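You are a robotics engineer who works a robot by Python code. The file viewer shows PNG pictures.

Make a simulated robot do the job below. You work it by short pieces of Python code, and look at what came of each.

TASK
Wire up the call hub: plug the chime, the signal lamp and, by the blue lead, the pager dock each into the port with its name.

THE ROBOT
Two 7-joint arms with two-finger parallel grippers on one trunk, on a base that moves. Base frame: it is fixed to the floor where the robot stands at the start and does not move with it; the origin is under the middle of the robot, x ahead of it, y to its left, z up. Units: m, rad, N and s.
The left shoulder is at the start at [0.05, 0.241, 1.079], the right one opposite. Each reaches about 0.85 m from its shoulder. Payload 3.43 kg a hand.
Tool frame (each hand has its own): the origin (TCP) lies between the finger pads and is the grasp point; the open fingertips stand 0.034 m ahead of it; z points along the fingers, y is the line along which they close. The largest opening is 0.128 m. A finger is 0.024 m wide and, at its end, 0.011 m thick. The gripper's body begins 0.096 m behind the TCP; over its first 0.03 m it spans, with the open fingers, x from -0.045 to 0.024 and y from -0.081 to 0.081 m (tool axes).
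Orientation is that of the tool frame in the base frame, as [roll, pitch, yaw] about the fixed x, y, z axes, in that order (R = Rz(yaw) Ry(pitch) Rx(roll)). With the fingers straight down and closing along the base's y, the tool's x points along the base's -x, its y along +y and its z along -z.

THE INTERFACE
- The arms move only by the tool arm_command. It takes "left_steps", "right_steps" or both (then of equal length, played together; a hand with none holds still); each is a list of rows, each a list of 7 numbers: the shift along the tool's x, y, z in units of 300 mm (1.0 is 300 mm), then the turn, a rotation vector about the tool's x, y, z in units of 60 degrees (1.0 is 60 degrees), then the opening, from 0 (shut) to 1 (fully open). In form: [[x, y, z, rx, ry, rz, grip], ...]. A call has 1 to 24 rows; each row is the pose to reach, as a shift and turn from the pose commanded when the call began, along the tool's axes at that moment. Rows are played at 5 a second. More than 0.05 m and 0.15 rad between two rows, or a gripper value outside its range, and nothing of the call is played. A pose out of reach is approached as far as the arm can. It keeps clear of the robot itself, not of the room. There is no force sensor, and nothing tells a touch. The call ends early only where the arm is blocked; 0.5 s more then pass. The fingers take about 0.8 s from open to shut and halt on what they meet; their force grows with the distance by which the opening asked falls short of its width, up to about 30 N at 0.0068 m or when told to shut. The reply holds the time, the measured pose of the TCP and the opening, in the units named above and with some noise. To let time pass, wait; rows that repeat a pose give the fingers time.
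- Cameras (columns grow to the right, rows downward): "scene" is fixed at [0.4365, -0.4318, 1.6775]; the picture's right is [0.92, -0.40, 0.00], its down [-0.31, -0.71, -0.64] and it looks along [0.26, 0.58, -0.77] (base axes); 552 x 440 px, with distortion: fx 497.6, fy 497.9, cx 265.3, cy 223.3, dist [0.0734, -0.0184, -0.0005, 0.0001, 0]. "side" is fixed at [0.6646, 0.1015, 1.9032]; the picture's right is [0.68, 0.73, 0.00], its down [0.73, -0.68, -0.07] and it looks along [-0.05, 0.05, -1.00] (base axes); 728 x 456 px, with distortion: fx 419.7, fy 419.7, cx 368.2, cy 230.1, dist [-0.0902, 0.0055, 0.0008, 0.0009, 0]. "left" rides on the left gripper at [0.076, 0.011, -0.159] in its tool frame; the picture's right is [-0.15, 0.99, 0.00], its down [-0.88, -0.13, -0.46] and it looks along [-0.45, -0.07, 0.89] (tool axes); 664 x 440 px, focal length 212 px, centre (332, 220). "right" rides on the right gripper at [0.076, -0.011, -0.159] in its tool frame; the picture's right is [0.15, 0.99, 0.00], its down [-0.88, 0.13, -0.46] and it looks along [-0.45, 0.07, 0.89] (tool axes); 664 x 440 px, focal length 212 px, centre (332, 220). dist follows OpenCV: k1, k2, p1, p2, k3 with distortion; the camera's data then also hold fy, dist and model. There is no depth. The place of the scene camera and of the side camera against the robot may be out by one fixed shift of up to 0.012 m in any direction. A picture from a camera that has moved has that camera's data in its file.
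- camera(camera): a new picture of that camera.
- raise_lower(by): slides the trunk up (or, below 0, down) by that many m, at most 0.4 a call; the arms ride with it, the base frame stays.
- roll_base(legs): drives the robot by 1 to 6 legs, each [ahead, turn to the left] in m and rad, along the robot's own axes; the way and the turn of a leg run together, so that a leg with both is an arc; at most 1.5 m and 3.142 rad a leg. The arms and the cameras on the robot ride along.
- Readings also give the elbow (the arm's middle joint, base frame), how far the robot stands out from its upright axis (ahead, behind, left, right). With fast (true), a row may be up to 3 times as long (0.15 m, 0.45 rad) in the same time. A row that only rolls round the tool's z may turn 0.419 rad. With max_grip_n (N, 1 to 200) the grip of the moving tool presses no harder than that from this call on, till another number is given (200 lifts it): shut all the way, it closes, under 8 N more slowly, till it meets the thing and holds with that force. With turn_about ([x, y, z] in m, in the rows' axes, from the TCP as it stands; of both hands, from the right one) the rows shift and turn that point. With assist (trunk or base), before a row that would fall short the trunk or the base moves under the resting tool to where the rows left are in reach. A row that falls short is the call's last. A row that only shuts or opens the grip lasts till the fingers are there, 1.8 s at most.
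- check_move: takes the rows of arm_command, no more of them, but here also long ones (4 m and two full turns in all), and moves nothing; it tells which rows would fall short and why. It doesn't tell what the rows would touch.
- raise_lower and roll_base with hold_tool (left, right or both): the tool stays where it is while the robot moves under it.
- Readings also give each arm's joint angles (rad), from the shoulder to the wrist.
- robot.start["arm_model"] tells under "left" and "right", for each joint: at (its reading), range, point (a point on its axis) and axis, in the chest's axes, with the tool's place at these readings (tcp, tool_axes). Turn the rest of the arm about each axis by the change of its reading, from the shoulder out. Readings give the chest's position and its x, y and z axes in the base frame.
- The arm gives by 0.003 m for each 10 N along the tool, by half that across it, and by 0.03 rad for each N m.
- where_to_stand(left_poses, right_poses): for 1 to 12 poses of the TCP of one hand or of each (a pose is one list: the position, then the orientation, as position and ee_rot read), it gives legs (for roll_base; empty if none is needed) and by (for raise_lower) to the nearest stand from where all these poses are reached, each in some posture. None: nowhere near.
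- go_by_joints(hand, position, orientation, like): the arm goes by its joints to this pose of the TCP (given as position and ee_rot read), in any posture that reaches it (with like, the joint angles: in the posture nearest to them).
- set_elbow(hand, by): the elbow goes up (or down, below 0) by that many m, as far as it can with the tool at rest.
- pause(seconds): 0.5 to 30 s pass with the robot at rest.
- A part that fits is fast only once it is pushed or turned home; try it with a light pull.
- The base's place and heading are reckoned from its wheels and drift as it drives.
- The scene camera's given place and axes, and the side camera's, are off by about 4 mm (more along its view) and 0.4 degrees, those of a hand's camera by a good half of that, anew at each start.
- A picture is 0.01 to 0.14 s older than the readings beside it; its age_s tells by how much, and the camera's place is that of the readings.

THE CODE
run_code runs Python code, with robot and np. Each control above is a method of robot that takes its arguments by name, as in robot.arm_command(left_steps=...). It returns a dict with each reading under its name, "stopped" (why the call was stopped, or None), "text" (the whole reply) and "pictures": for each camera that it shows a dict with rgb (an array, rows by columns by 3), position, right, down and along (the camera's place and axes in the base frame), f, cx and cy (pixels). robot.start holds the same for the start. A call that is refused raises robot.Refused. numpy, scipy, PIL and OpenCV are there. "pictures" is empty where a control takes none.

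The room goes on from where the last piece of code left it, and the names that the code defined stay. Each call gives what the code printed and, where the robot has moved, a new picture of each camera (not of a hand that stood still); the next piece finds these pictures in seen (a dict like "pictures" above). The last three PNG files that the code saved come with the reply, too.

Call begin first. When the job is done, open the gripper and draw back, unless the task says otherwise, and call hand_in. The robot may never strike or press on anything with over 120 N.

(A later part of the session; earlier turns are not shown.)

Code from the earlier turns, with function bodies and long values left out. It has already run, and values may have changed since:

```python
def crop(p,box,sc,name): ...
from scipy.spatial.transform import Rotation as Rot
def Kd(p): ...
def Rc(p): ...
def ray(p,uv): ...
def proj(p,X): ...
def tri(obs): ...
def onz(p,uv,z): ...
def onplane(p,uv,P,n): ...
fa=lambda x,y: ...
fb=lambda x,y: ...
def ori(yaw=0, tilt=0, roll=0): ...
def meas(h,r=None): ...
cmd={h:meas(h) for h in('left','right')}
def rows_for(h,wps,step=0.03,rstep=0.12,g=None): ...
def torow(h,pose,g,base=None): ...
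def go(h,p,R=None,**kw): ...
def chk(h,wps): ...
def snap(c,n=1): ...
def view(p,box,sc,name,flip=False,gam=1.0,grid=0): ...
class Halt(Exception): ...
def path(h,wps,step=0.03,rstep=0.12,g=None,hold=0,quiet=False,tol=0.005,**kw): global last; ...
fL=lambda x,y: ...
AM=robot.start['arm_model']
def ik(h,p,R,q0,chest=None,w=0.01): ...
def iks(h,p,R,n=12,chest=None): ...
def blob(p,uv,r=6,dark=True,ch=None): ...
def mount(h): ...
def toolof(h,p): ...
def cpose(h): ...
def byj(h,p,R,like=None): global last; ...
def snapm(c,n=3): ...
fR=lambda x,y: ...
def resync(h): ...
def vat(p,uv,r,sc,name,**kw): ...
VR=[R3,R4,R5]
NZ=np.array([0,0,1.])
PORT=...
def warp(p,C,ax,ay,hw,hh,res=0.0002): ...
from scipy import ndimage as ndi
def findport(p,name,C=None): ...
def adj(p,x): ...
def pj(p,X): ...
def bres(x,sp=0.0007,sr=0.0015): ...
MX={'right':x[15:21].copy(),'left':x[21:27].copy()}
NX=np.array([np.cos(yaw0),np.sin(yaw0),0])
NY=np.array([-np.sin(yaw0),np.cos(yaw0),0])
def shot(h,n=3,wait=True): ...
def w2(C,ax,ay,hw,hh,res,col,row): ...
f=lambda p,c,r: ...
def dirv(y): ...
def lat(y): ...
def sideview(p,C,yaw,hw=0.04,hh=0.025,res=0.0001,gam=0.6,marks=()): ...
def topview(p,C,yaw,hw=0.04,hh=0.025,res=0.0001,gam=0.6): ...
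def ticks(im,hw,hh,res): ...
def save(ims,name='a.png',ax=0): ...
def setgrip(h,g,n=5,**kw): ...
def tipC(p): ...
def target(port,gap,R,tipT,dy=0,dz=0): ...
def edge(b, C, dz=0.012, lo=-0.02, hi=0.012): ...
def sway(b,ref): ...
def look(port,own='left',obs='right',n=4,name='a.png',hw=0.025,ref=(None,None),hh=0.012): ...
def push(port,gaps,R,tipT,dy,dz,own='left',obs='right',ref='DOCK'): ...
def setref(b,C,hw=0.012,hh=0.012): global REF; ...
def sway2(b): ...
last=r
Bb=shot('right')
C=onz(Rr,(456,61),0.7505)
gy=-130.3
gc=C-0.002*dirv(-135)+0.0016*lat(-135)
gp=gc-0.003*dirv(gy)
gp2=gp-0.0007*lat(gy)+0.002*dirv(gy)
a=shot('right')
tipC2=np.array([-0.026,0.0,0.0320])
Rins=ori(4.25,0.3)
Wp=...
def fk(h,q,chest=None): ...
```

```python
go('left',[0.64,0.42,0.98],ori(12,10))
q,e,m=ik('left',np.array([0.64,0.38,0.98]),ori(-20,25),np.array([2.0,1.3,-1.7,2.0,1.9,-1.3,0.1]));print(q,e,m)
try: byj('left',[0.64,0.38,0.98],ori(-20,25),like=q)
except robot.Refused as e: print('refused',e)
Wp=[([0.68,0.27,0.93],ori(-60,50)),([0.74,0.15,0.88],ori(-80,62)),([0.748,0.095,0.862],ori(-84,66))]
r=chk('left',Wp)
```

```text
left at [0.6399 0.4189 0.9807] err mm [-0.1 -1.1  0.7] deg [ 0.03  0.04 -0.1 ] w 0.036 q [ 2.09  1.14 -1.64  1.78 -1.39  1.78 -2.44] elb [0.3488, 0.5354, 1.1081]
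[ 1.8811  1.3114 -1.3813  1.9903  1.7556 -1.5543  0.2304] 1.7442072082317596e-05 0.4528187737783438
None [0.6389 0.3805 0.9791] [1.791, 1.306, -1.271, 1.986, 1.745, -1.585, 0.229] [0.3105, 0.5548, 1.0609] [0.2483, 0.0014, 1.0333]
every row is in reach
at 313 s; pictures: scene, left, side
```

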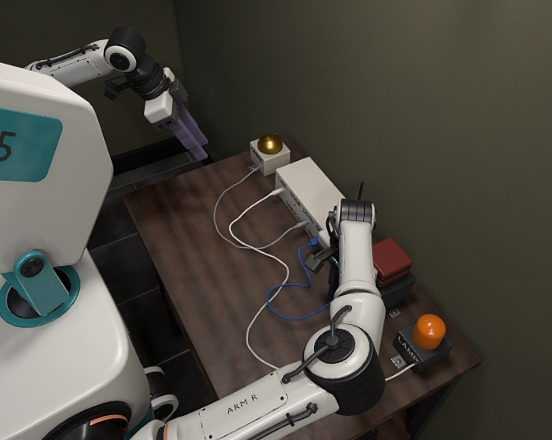

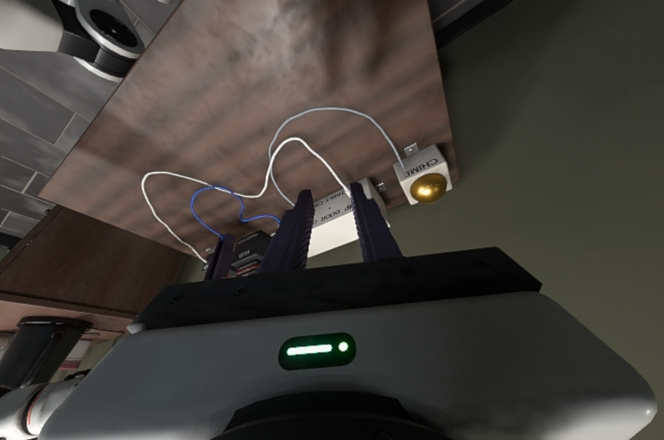

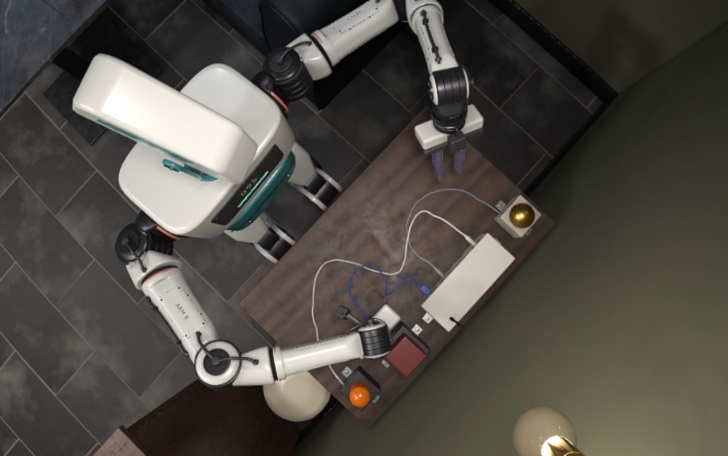

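```python
path('left',Wp,g=0.0,rstep=0.1)
Rins=ori(4.25,0.0)
dy,dz=-0.0015,-0.001
go('right',target('HUB',0.007,Rins,tipC2,dy,dz),Rins,step=0.005,hold=1)
def look2(n=6,hw=0.025,hh=0.014,name='a.png',gam=0.6,C1=None,C2=None):
    a=shot('right',n);b=shot('left',n,wait=False);out=[]
    for p,fn,C in((a,topview,C1),(b,sideview,C2)):
        im=fn(p,PORT['HUB'] if C is None else C,4.25,hw=hw,hh=hh,res=0.00006*hw/0.035,gam=gam).astype(float)
        lo,hi=np.percentile(im,[0.5,98]);out.append((np.clip((im-lo)/(hi-lo),0,1)*255).astype(np.uint8))
    save(out,name);print('tool',a['tool'][0],'cmd',cmd['right'][0]);return a,b
a,b=look2()
```

```text
left at [0.749  0.0945 0.8606] err mm [ 1.  -0.5 -1.4] deg [-0.11 -0.12  0.21] w 0.0 q [ 1.24  0.71 -1.32  1.5   2.34 -0.93 -1.22] elb [0.4664, 0.4657, 0.9561]
right at [0.827  0.0065 0.8121] err mm [ 0.3  2.  -0.7] deg [ 0.34 -0.26 -0.09] w 0.0168 q [ 1.8   0.19 -1.97  1.07 -1.19  1.37 -2.27] elb [0.6362, -0.2263, 1.0981]
tool [0.8257 0.0042 0.8145] cmd [0.8267 0.0045 0.8128]
at 319 s; pictures: scene, right, left, side, a.png
```

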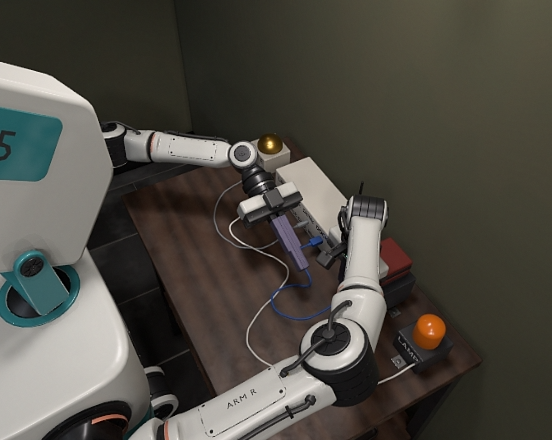

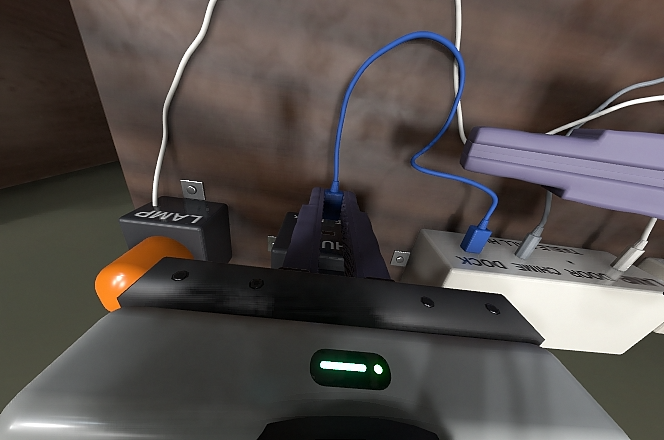

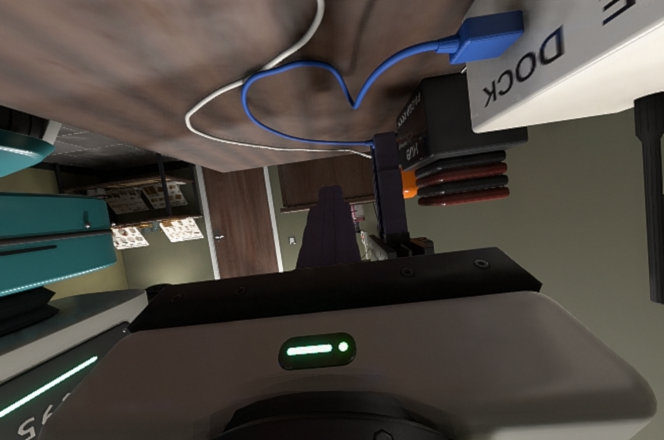

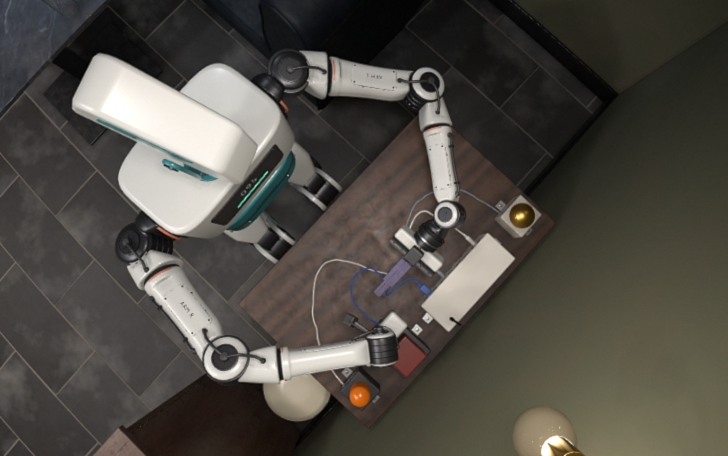

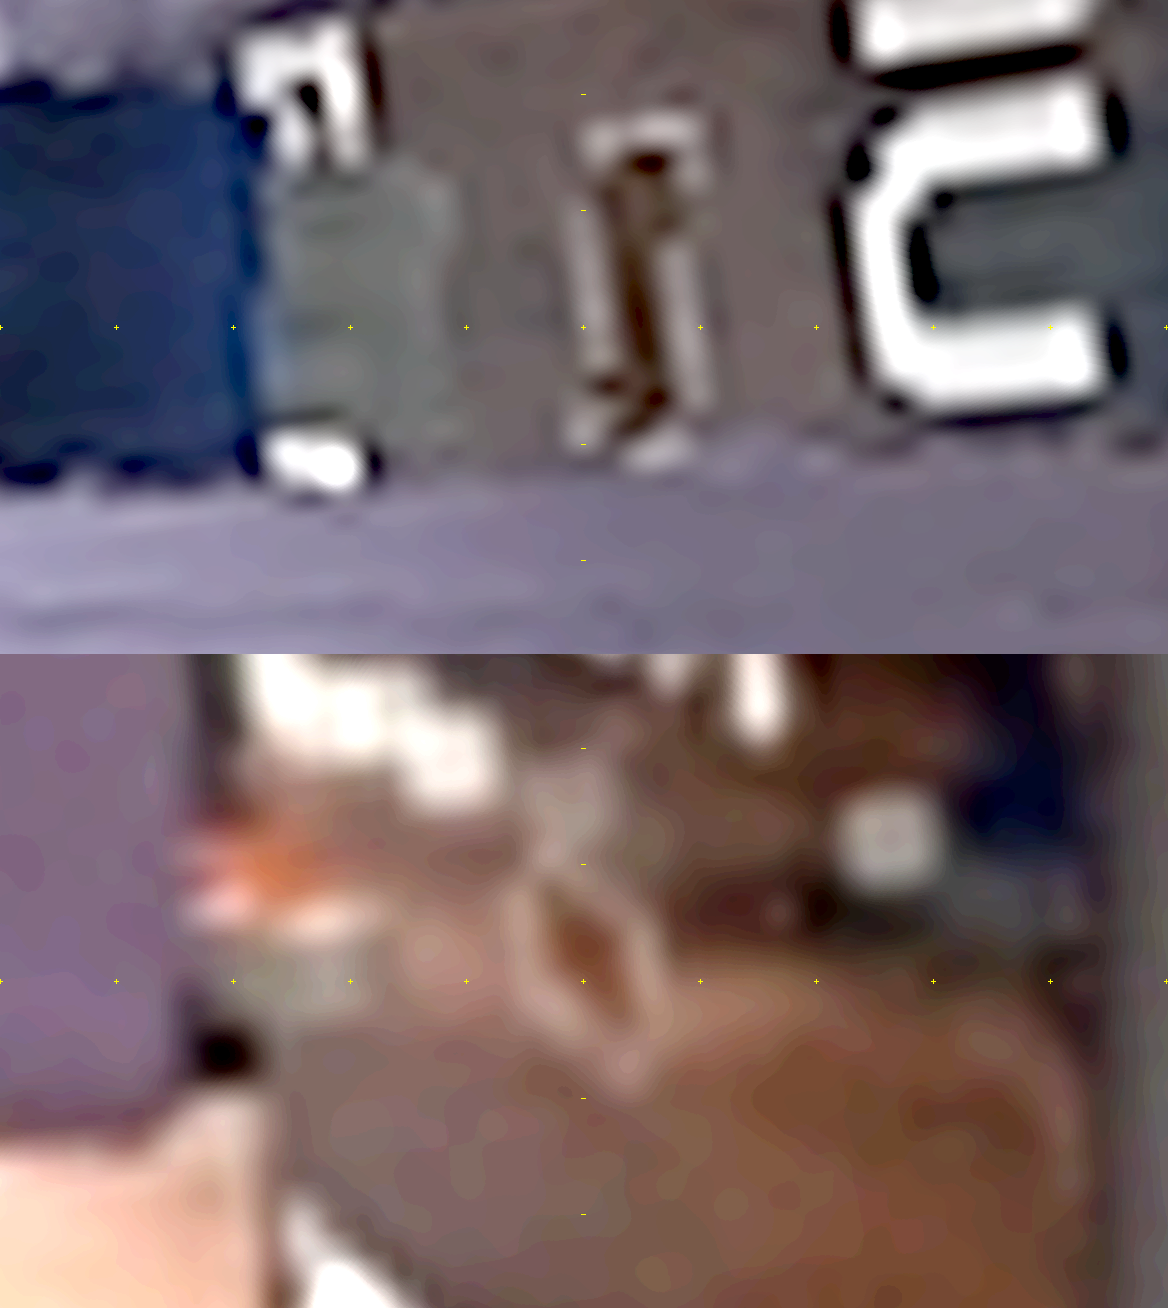

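```python
tl=[]
for p in (adj(VR[8],MX['right']),adj(VR[4],MX['right']),a,Bb):
    im=topview(p,[0.88,0.008,0.74],4.25,hw=0.06,hh=0.075,res=0.0002,gam=0.5);tl.append(im)
save([np.hstack(tl[:2]),np.hstack(tl[2:])])
```

```text
at 319 s; pictures: a.png
```

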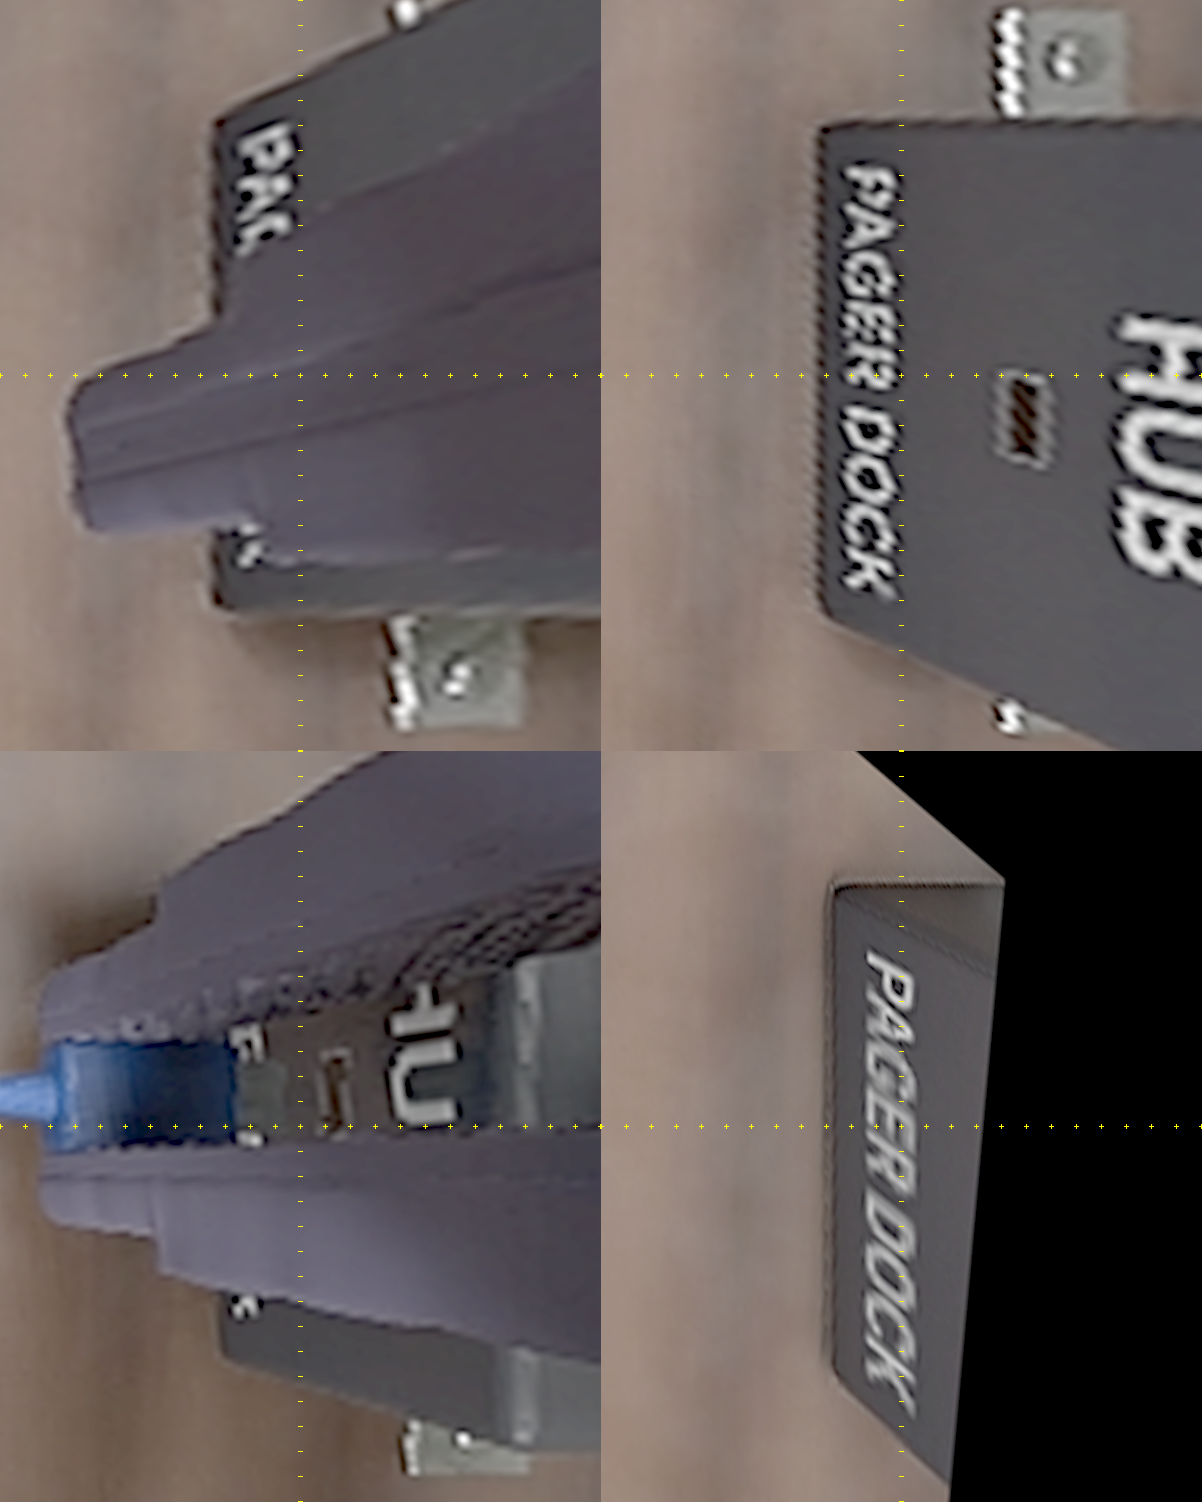

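```python
dy,dz=-0.0004,-0.0024
go('right',target('HUB',0.002,Rins,tipC2,dy,dz),Rins,step=0.002,hold=2)
a,b=look2(n=10)
```

```text
right at [0.8315 0.0071 0.8117] err mm [-0.1  1.2  0.3] deg [-0.15 -0.01 -0.15] w 0.0168 q [ 1.79  0.16 -1.97  1.02 -1.19  1.39 -2.29] elb [0.636, -0.2182, 1.095]
tool [0.8312 0.0061 0.8129] cmd [0.8316 0.0059 0.8114]
at 320 s; pictures: scene, right, side, a.png
```

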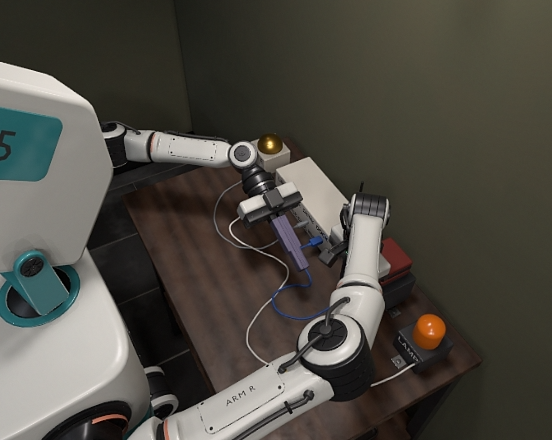

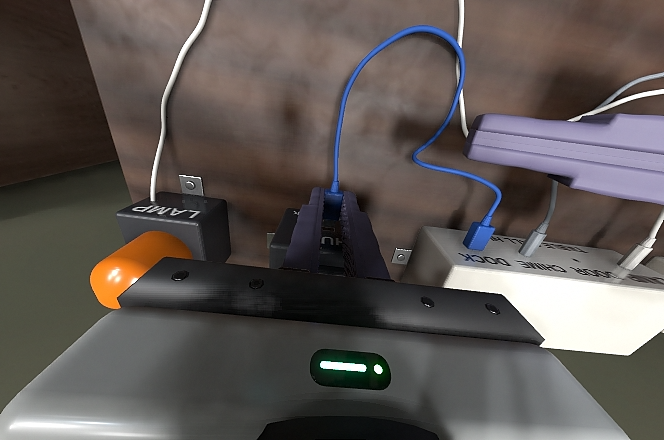

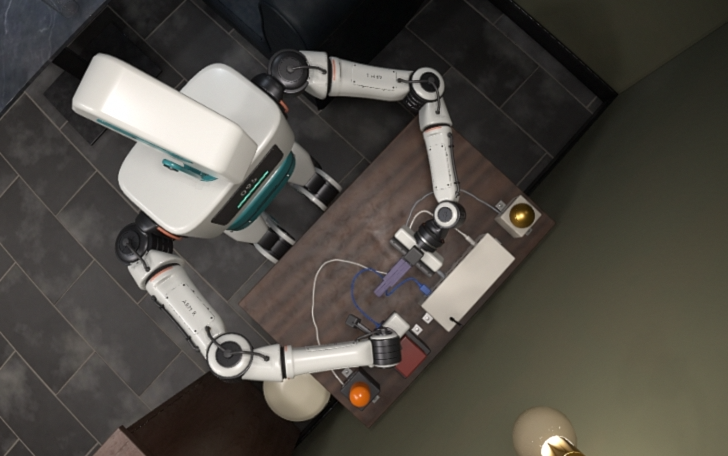

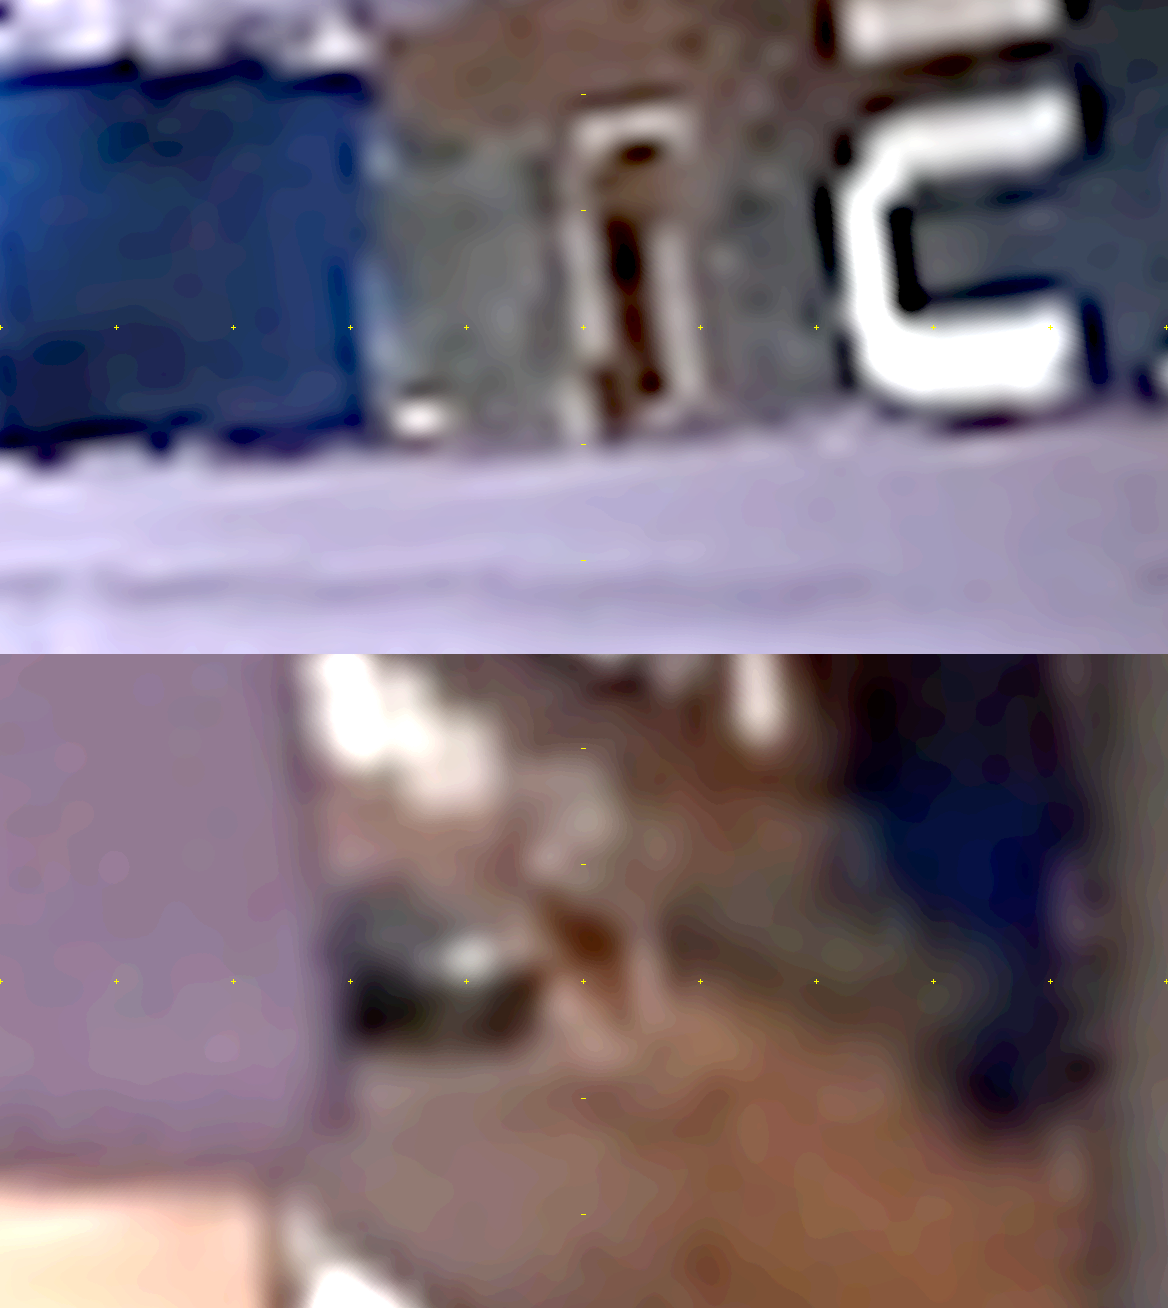

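```python
dz=-0.0027
setref(b,PORT['HUB']+0.008*NX+0.022*NZ,0.006,0.008)
def edge(b,C,dz=-0.004,lo=-0.02,hi=0.012):
    im,X=warp(b,C+dz*NZ+(lo+hi)/2*NX,NX,-NZ,(hi-lo)/2,0.004,0.00005)
    f=im.astype(float);s=(f[...,2]-f[...,1]).mean(0);s=ndi.gaussian_filter1d(s,8)
    k=np.argmin(np.gradient(s)[20:-20])+20
    return round((lo+k*0.00005)*1000,2)
print(edge(b,PORT['HUB']))
push('HUB',[1,-1,-3,-5,-7],Rins,tipC2,dy,dz,own='right',obs='left')
a,b=look2(n=10)
```

```text
-9.95
gap 1 edge -8.55 sway 0.00 true -8.55 dev [-0.5 -0.7 -0.2] [ 0.6 -0.8 -0.4] [-0.3   0.05 -0.18] 0.0168
gap -1 edge -7.4 sway -0.10 true -7.30 dev [0.3 0.4 0.2] [-1.2  0.   0.5] [-0.22 -0.04 -0.07] 0.0168
gap -3 edge -5.05 sway -0.10 true -4.95 dev [-1.3  0.6 -1. ] [-0.  -0.9  0.5] [-0.25  0.   -0.14] 0.0168
gap -5 edge -4.3 sway -0.20 true -4.10 dev [-2.2 -1.1 -0.1] [-0.7  0.3  1.2] [-0.27  0.14 -0.23] 0.0168
gap -7 edge -3.5 sway -0.40 true -3.10 dev [-2.2  0.   1.4] [-2.7  0.2  0.6] [-0.33  0.2  -0.16] 0.0168
tool [0.8385 0.0065 0.8124] cmd [0.8406 0.0066 0.8111]
at 327 s; pictures: scene, right, side, a.png
```

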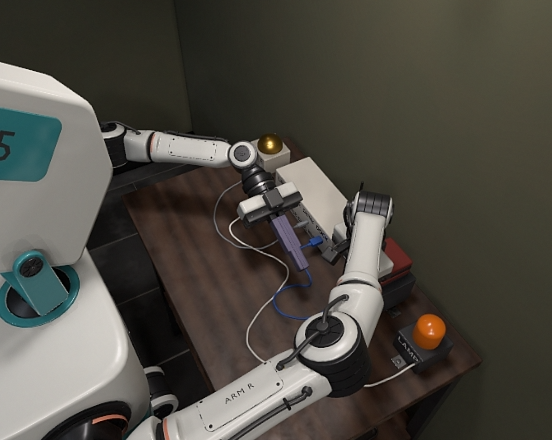

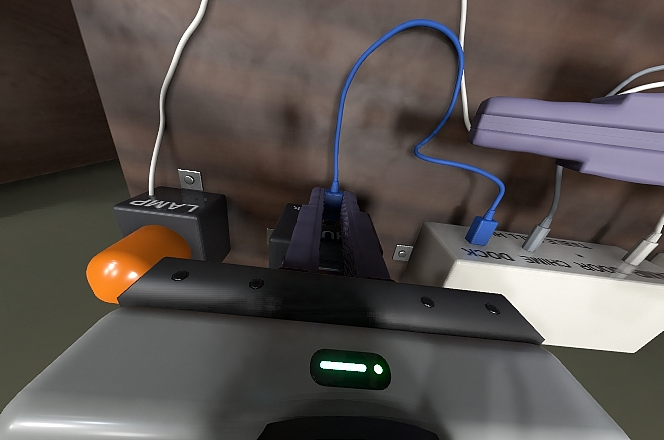

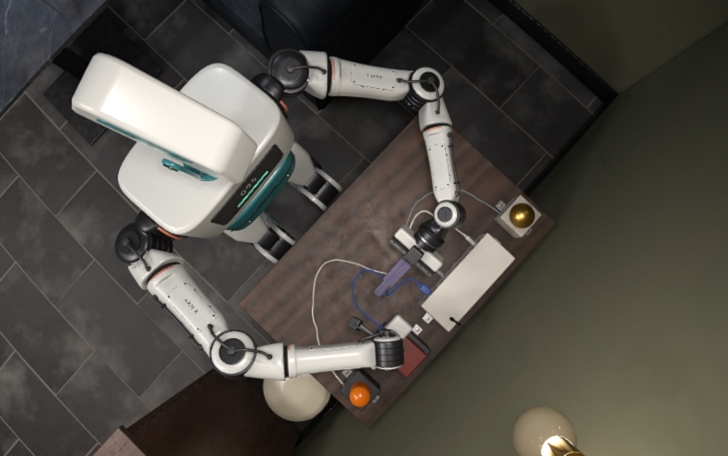

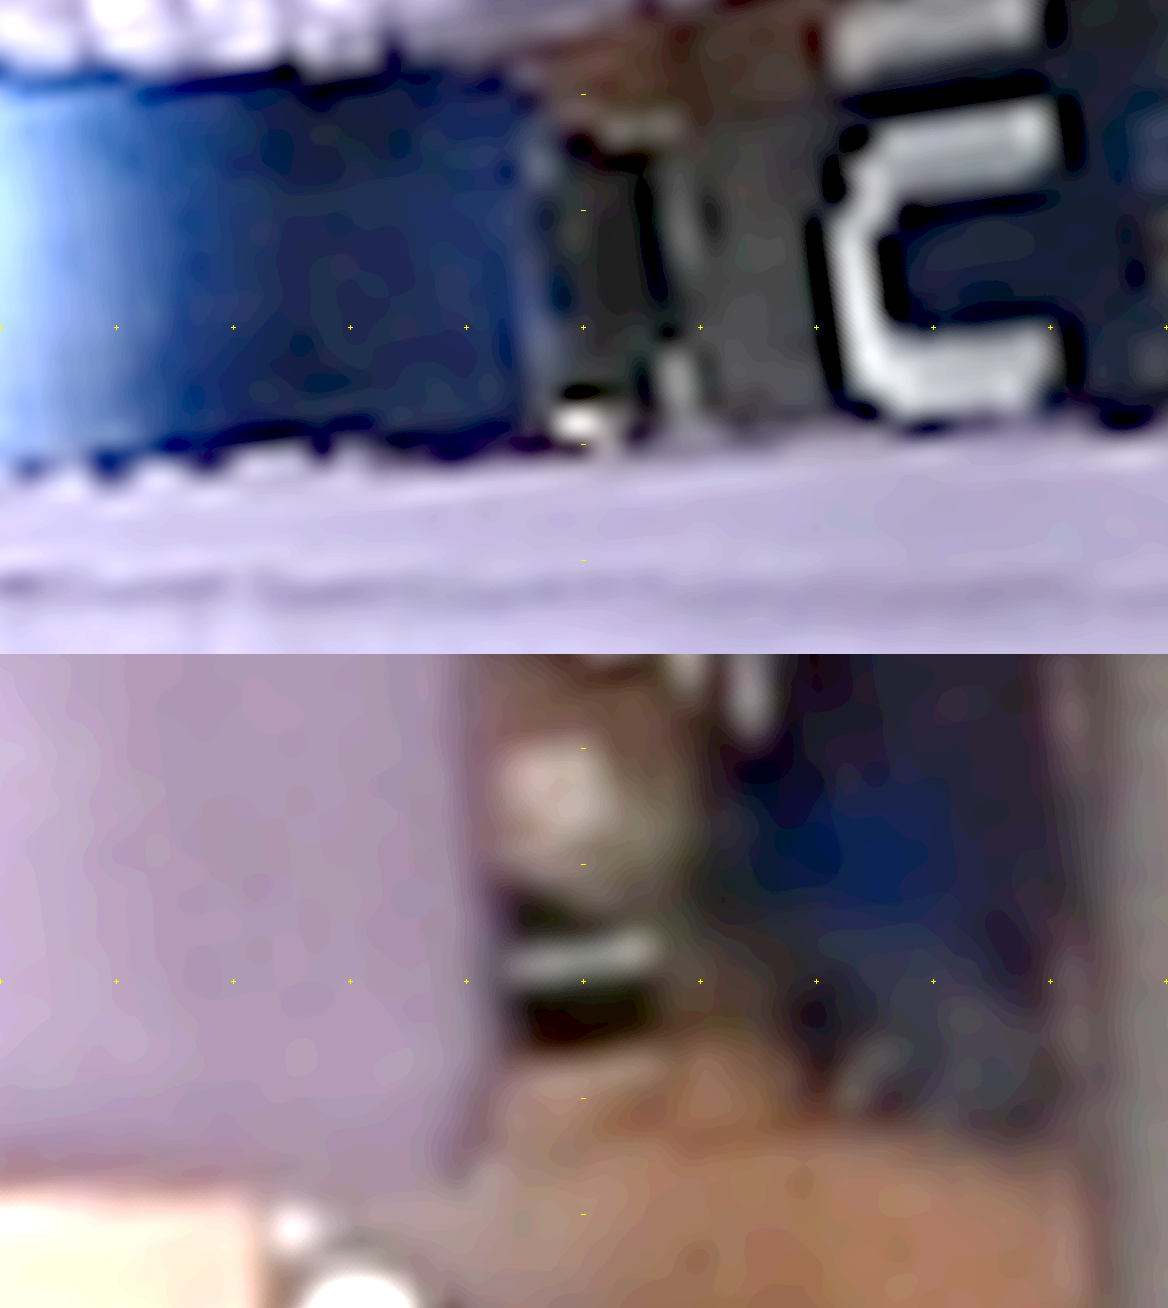

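```python
R2_=ori(4.25,0.4)
push('HUB',[-9,-11],R2_,tipC2,dy,dz,own='right',obs='left')
R2_=ori(4.25,0.7)
push('HUB',[-13,-14.5,-16,-17.5],R2_,tipC2,dy,dz,own='right',obs='left')
a,b=look2(n=10)
```

```text
gap -9 edge -3.3 sway -0.40 true -2.90 dev [-3.7 -0.8  0.5] [-3.   0.5  0.9] [-0.09  0.46 -0.1 ] 0.0168
gap -11 edge -1.1 sway 0.60 true -1.70 dev [-4.7 -0.4  1.2] [-4.2 -0.3  1.6] [-0.31  0.69 -0.2 ] 0.0168
gap -13 edge -0.6 sway 0.70 true -1.30 dev [-5.  -0.8  1.6] [-5.1  1.5  0.4] [-0.34  1.16 -0.14] 0.0168
gap -14.5 edge 2.4 sway 0.90 true 1.50 dev [-2.6 -0.6  0.3] [-5.1  1.1  1.4] [-0.01  0.6  -0.16] 0.0168
gap -16 edge -18.3 sway 1.40 true -19.70 dev [-5.1  0.6  0.4] [-4.5  0.5  0.8] [-0.05  0.66 -0.17] 0.0168
gap -17.5 edge 2.45 sway 1.50 true 0.95 dev [-7.4 -0.1 -0.2] [-5.9  0.5  0.9] [-0.03  1.01  0.16] 0.0168
tool [0.8433 0.0067 0.8106] cmd [0.8506 0.0074 0.8107]
at 335 s; pictures: scene, right, side, a.png
```

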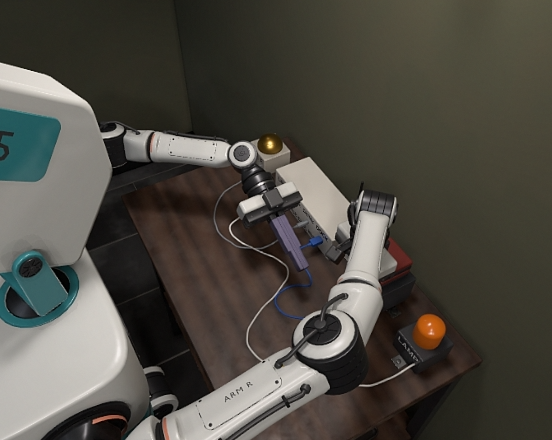

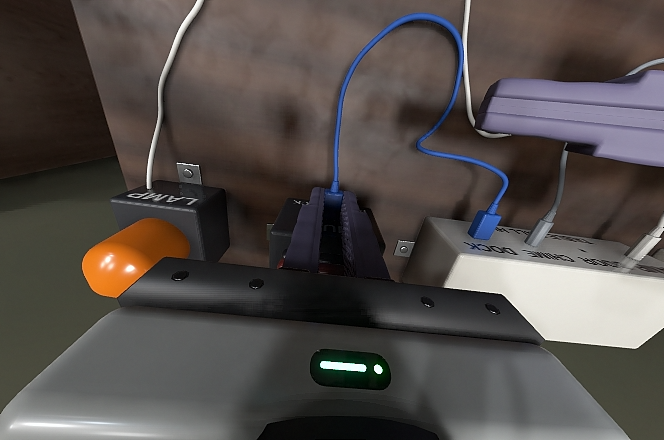

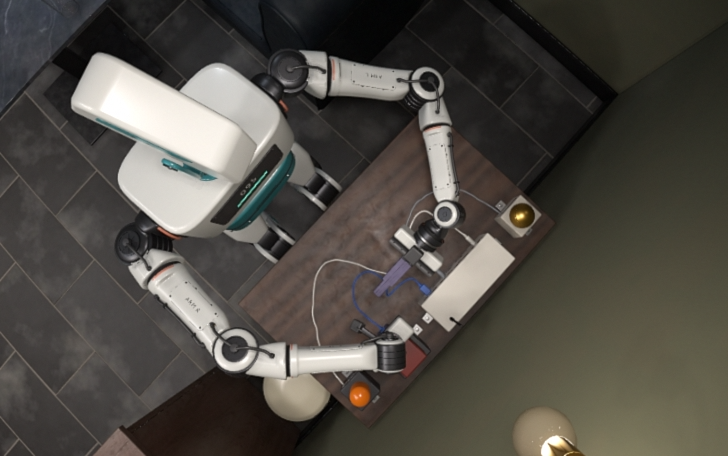

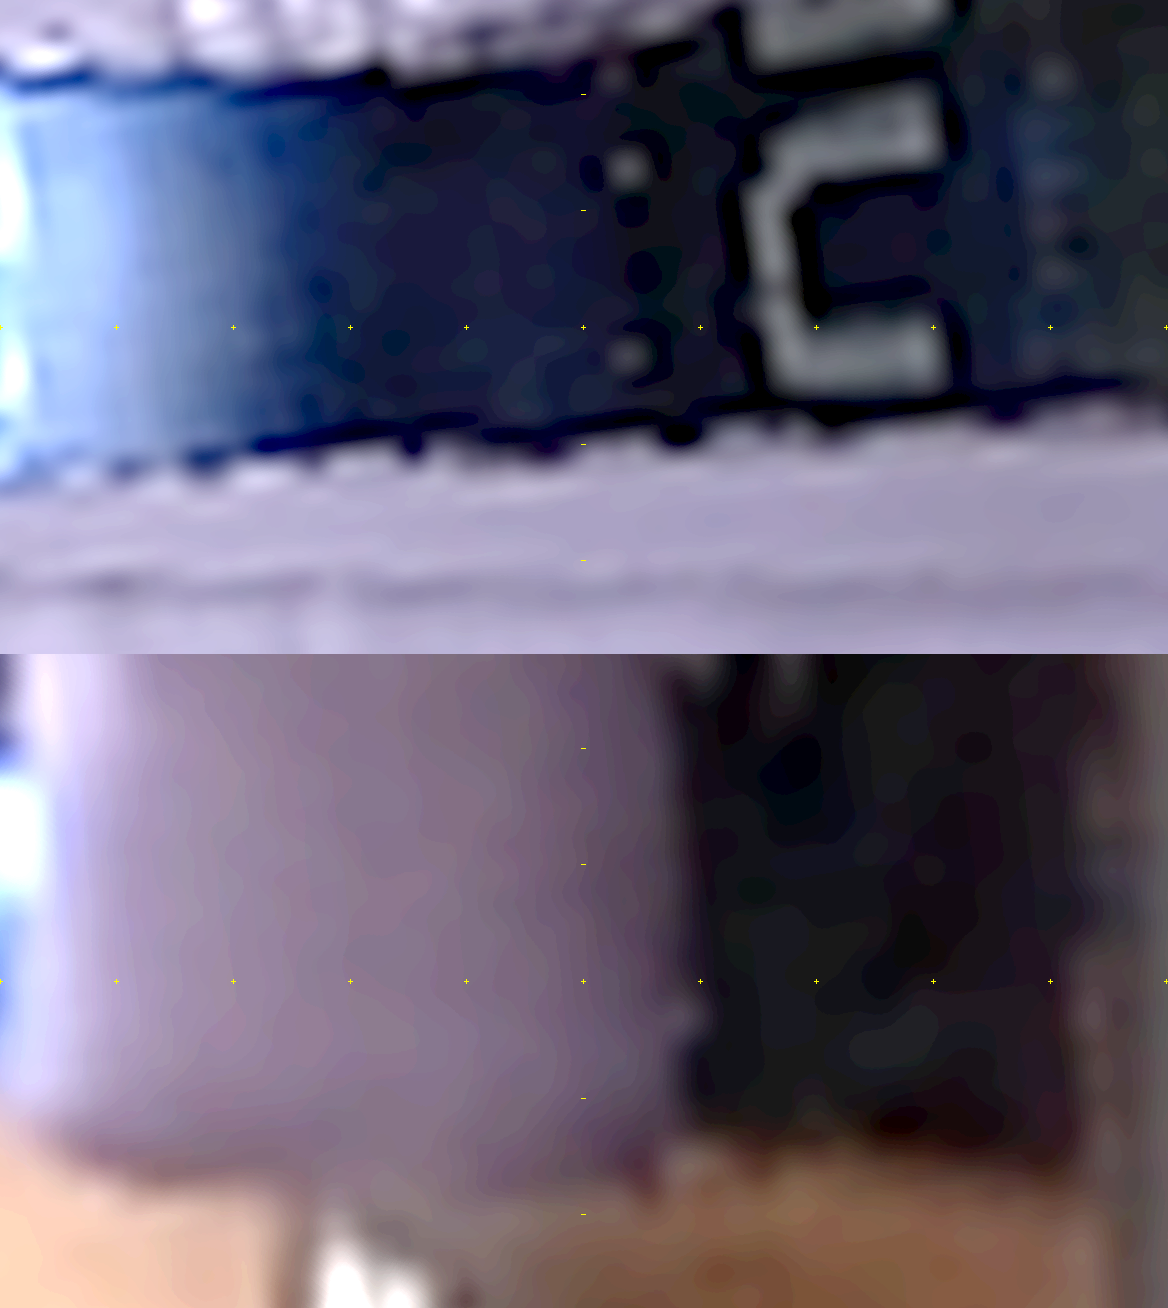

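```python
def upos():
    p=shot('right',6);T=p['tool'][0]+p['tool'][1]@np.array([-0.029,0.002,0.032])
    im,X=warp(p,T,-p['tool'][1][:,0],-p['tool'][1][:,1],0.008,0.003,0.00005)
    s=ndi.gaussian_filter1d(im.astype(float).mean((0,2)),4);return round((np.argmax(s[60:220])+60)*0.05,2)
print('now',upos())
for g in [-19,-15,-12,-10.8,-17,-12]:
    go('right',target('HUB',g/1000,R2_,tipC2,dy,dz),R2_,step=0.001,hold=1,quiet=True,tol=0.012)
    print(g,upos(),((meas('right')[0]-cmd['right'][0])@np.array([NX,NY,NZ]).T*1000).round(1),np.degrees(Rot.from_matrix(cpose('right')[1]@cmd['right'][1].T).as_rotvec()).round(2))
```

```text
now 5.6
-19 5.55 [-7.3  0.6  0.9] [-0.28  1.16  0.03]
-15 5.6 [-3.6  0.5  0.7] [-0.08  0.5  -0.05]
-12 5.6 [-0.9  0.4  0.6] [ 0.13  0.09 -0.05]
-10.8 5.6 [0.2 0.3 0.5] [ 0.19 -0.08 -0.11]
-17 5.6 [-5.5  0.5  0.8] [-0.1   0.73  0.03]
-12 5.6 [-0.8  0.4  0.6] [ 0.02  0.11 -0.05]
at 345 s; pictures: scene, side
```

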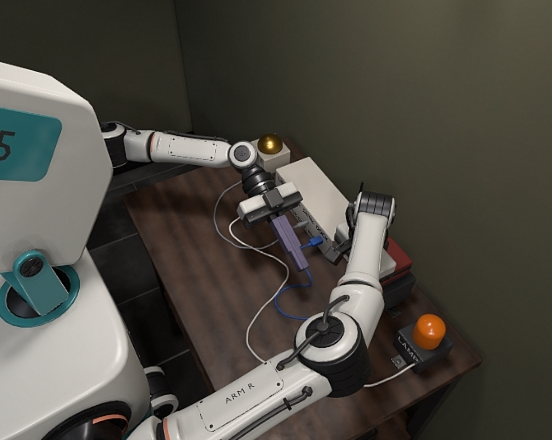

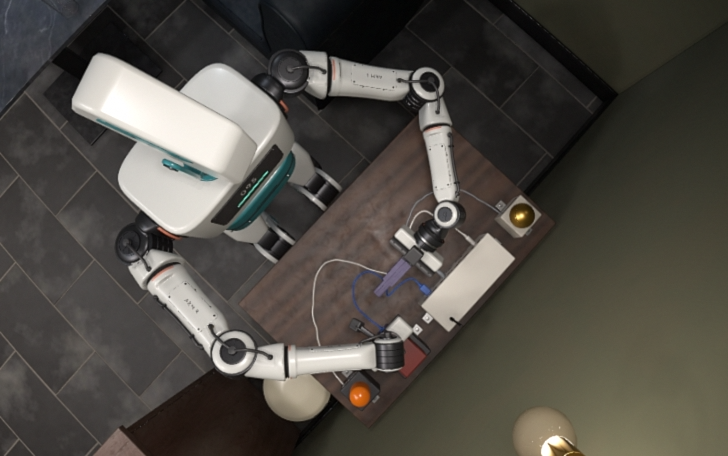

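```python
setgrip('right',0.28,3)
p0=cmd['right'][0]
path('right',[(p0+[-0.006,0,0.025],None),(p0+[-0.03,-0.01,0.08],None)],step=0.008)
a,b=look2(n=10,hw=0.045,hh=0.022)
```

```text
right at [0.8445 0.0079 0.8107] err mm [-0.7  0.9 -0. ] deg [ 0.15 -0.03 -0.09] w 0.0359 q [ 1.77  0.14 -1.96  0.94 -1.2   1.4  -2.34] elb [0.6333, -0.2102, 1.0895]
right at [ 0.8149 -0.002   0.891 ] err mm [-0.3  1.   0.3] deg [ 0.15 -0.03 -0.09] w 0.0359 q [ 1.93  0.23 -1.9   1.12 -1.16  1.5  -2.25] elb [0.6225, -0.2386, 1.136]
tool [ 0.8154 -0.0044  0.8905] cmd [ 0.8152 -0.003   0.8907]
at 350 s; pictures: scene, right, side, a.png
```

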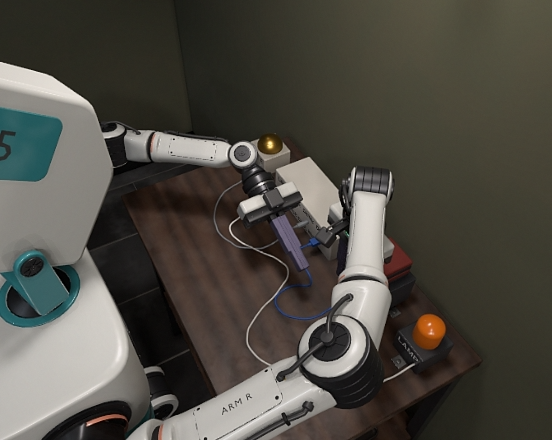

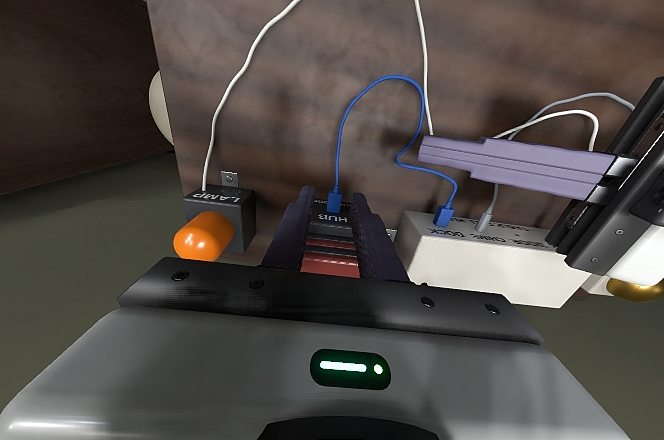

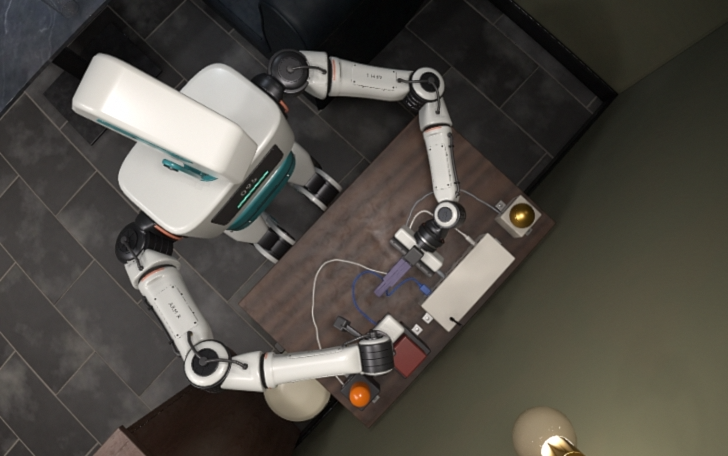

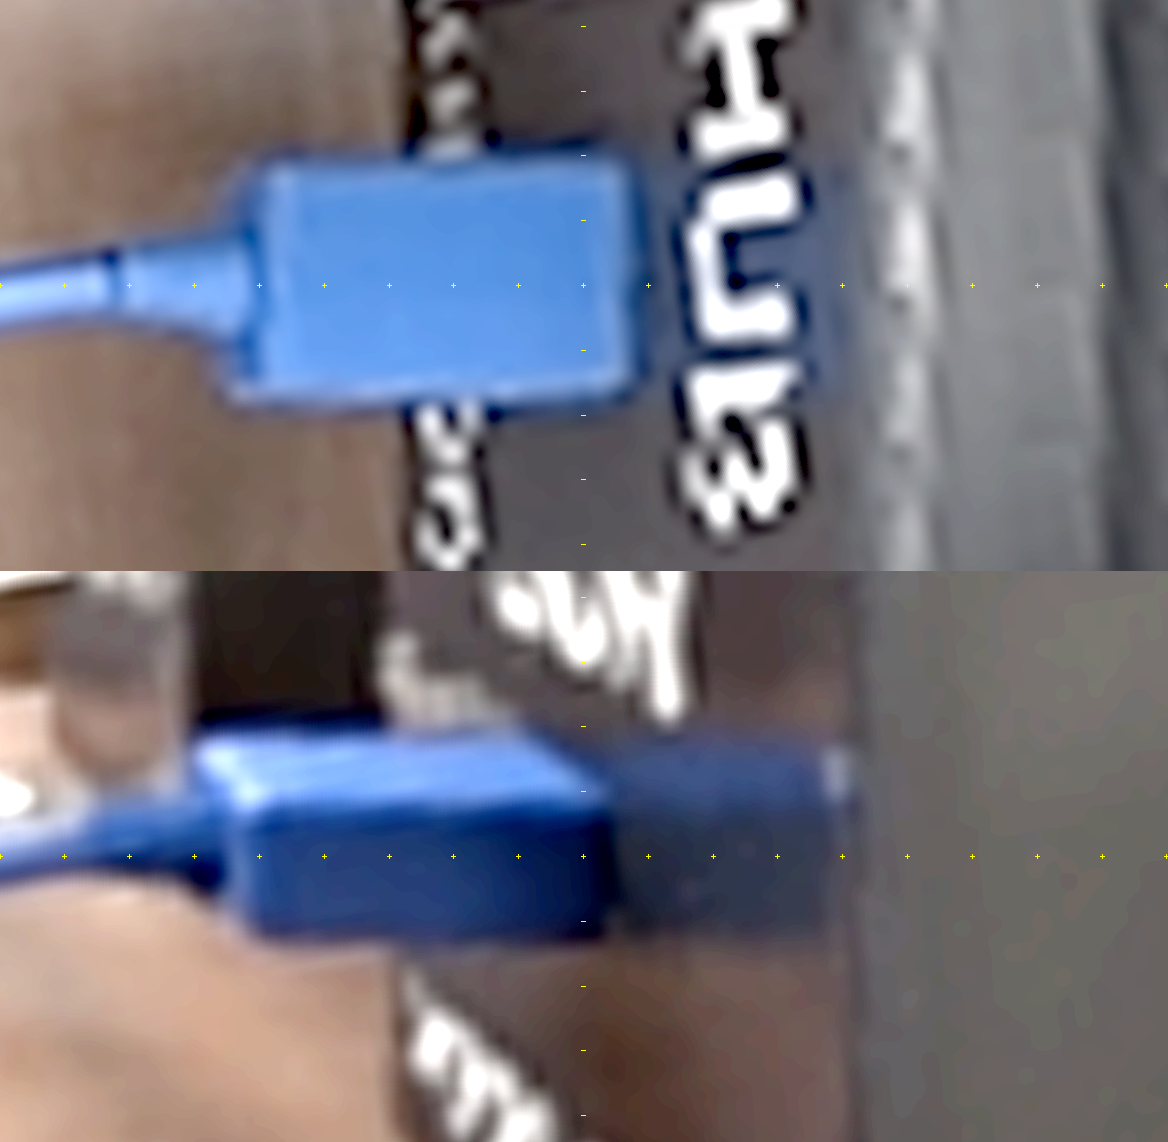

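```python
path('left',[([0.74,0.14,0.91],ori(-80,62)),([0.68,0.28,0.95],ori(-55,45)),([0.62,0.42,0.98],ori(-10,10))])
go('right',[0.80,0.0,0.94],ori(4,0),g=0.0)
Wp=[([0.83,0.05,0.945],ori(30,0))]
path('right',Wp);F1=shot('right',6)
Wp=[([0.76,0.1,0.94],ori(10,0))]
print(F1['position'])
go('left',[0.76,0.36,0.95],ori(-60,0));go('left',[0.825,0.27,0.93],ori(-86,0)) if False else None
save([topview(F1,PORT['HUB'],4.25,0.04,0.018,0.00008),topview(F1,PORT['DOCK'],4.25,0.04,0.018,0.00008)])
```

```text
left at [0.6184 0.4208 0.9795] err mm [-1.6  0.8 -0.5] deg [ 0.02 -0.09 -0.05] w 0.0 q [ 1.95  1.22 -1.44  1.82  1.77 -1.84  0.33] elb [0.3335, 0.5437, 1.0842]
right at [0.8005 0.0005 0.94  ] err mm [0.5 0.5 0. ] deg [0.09 0.01 0.22] w 0.0 q [ 2.02  0.22 -1.88  1.1  -1.09  1.59 -2.25] elb [0.6143, -0.2346, 1.1611]
right at [0.8279 0.0505 0.9455] err mm [-2.1  0.5  0.5] deg [ 0.07  0.17 -0.17] w 0.0 q [ 1.93 -0.04 -1.83  0.67 -1.14  1.69 -2.83] elb [0.6167, -0.1562, 1.1334]
[0.7663 0.0039 1.1016]
left at [0.7594 0.3593 0.9505] err mm [-0.6 -0.7  0.5] deg [-0.03 -0.06  0.09] w 0.0 q [ 1.83  0.64 -1.51  1.16  1.68 -1.85 -0.65] elb [0.4871, 0.4514, 1.1005]
at 359 s; pictures: scene, right, left, side, a.png
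```

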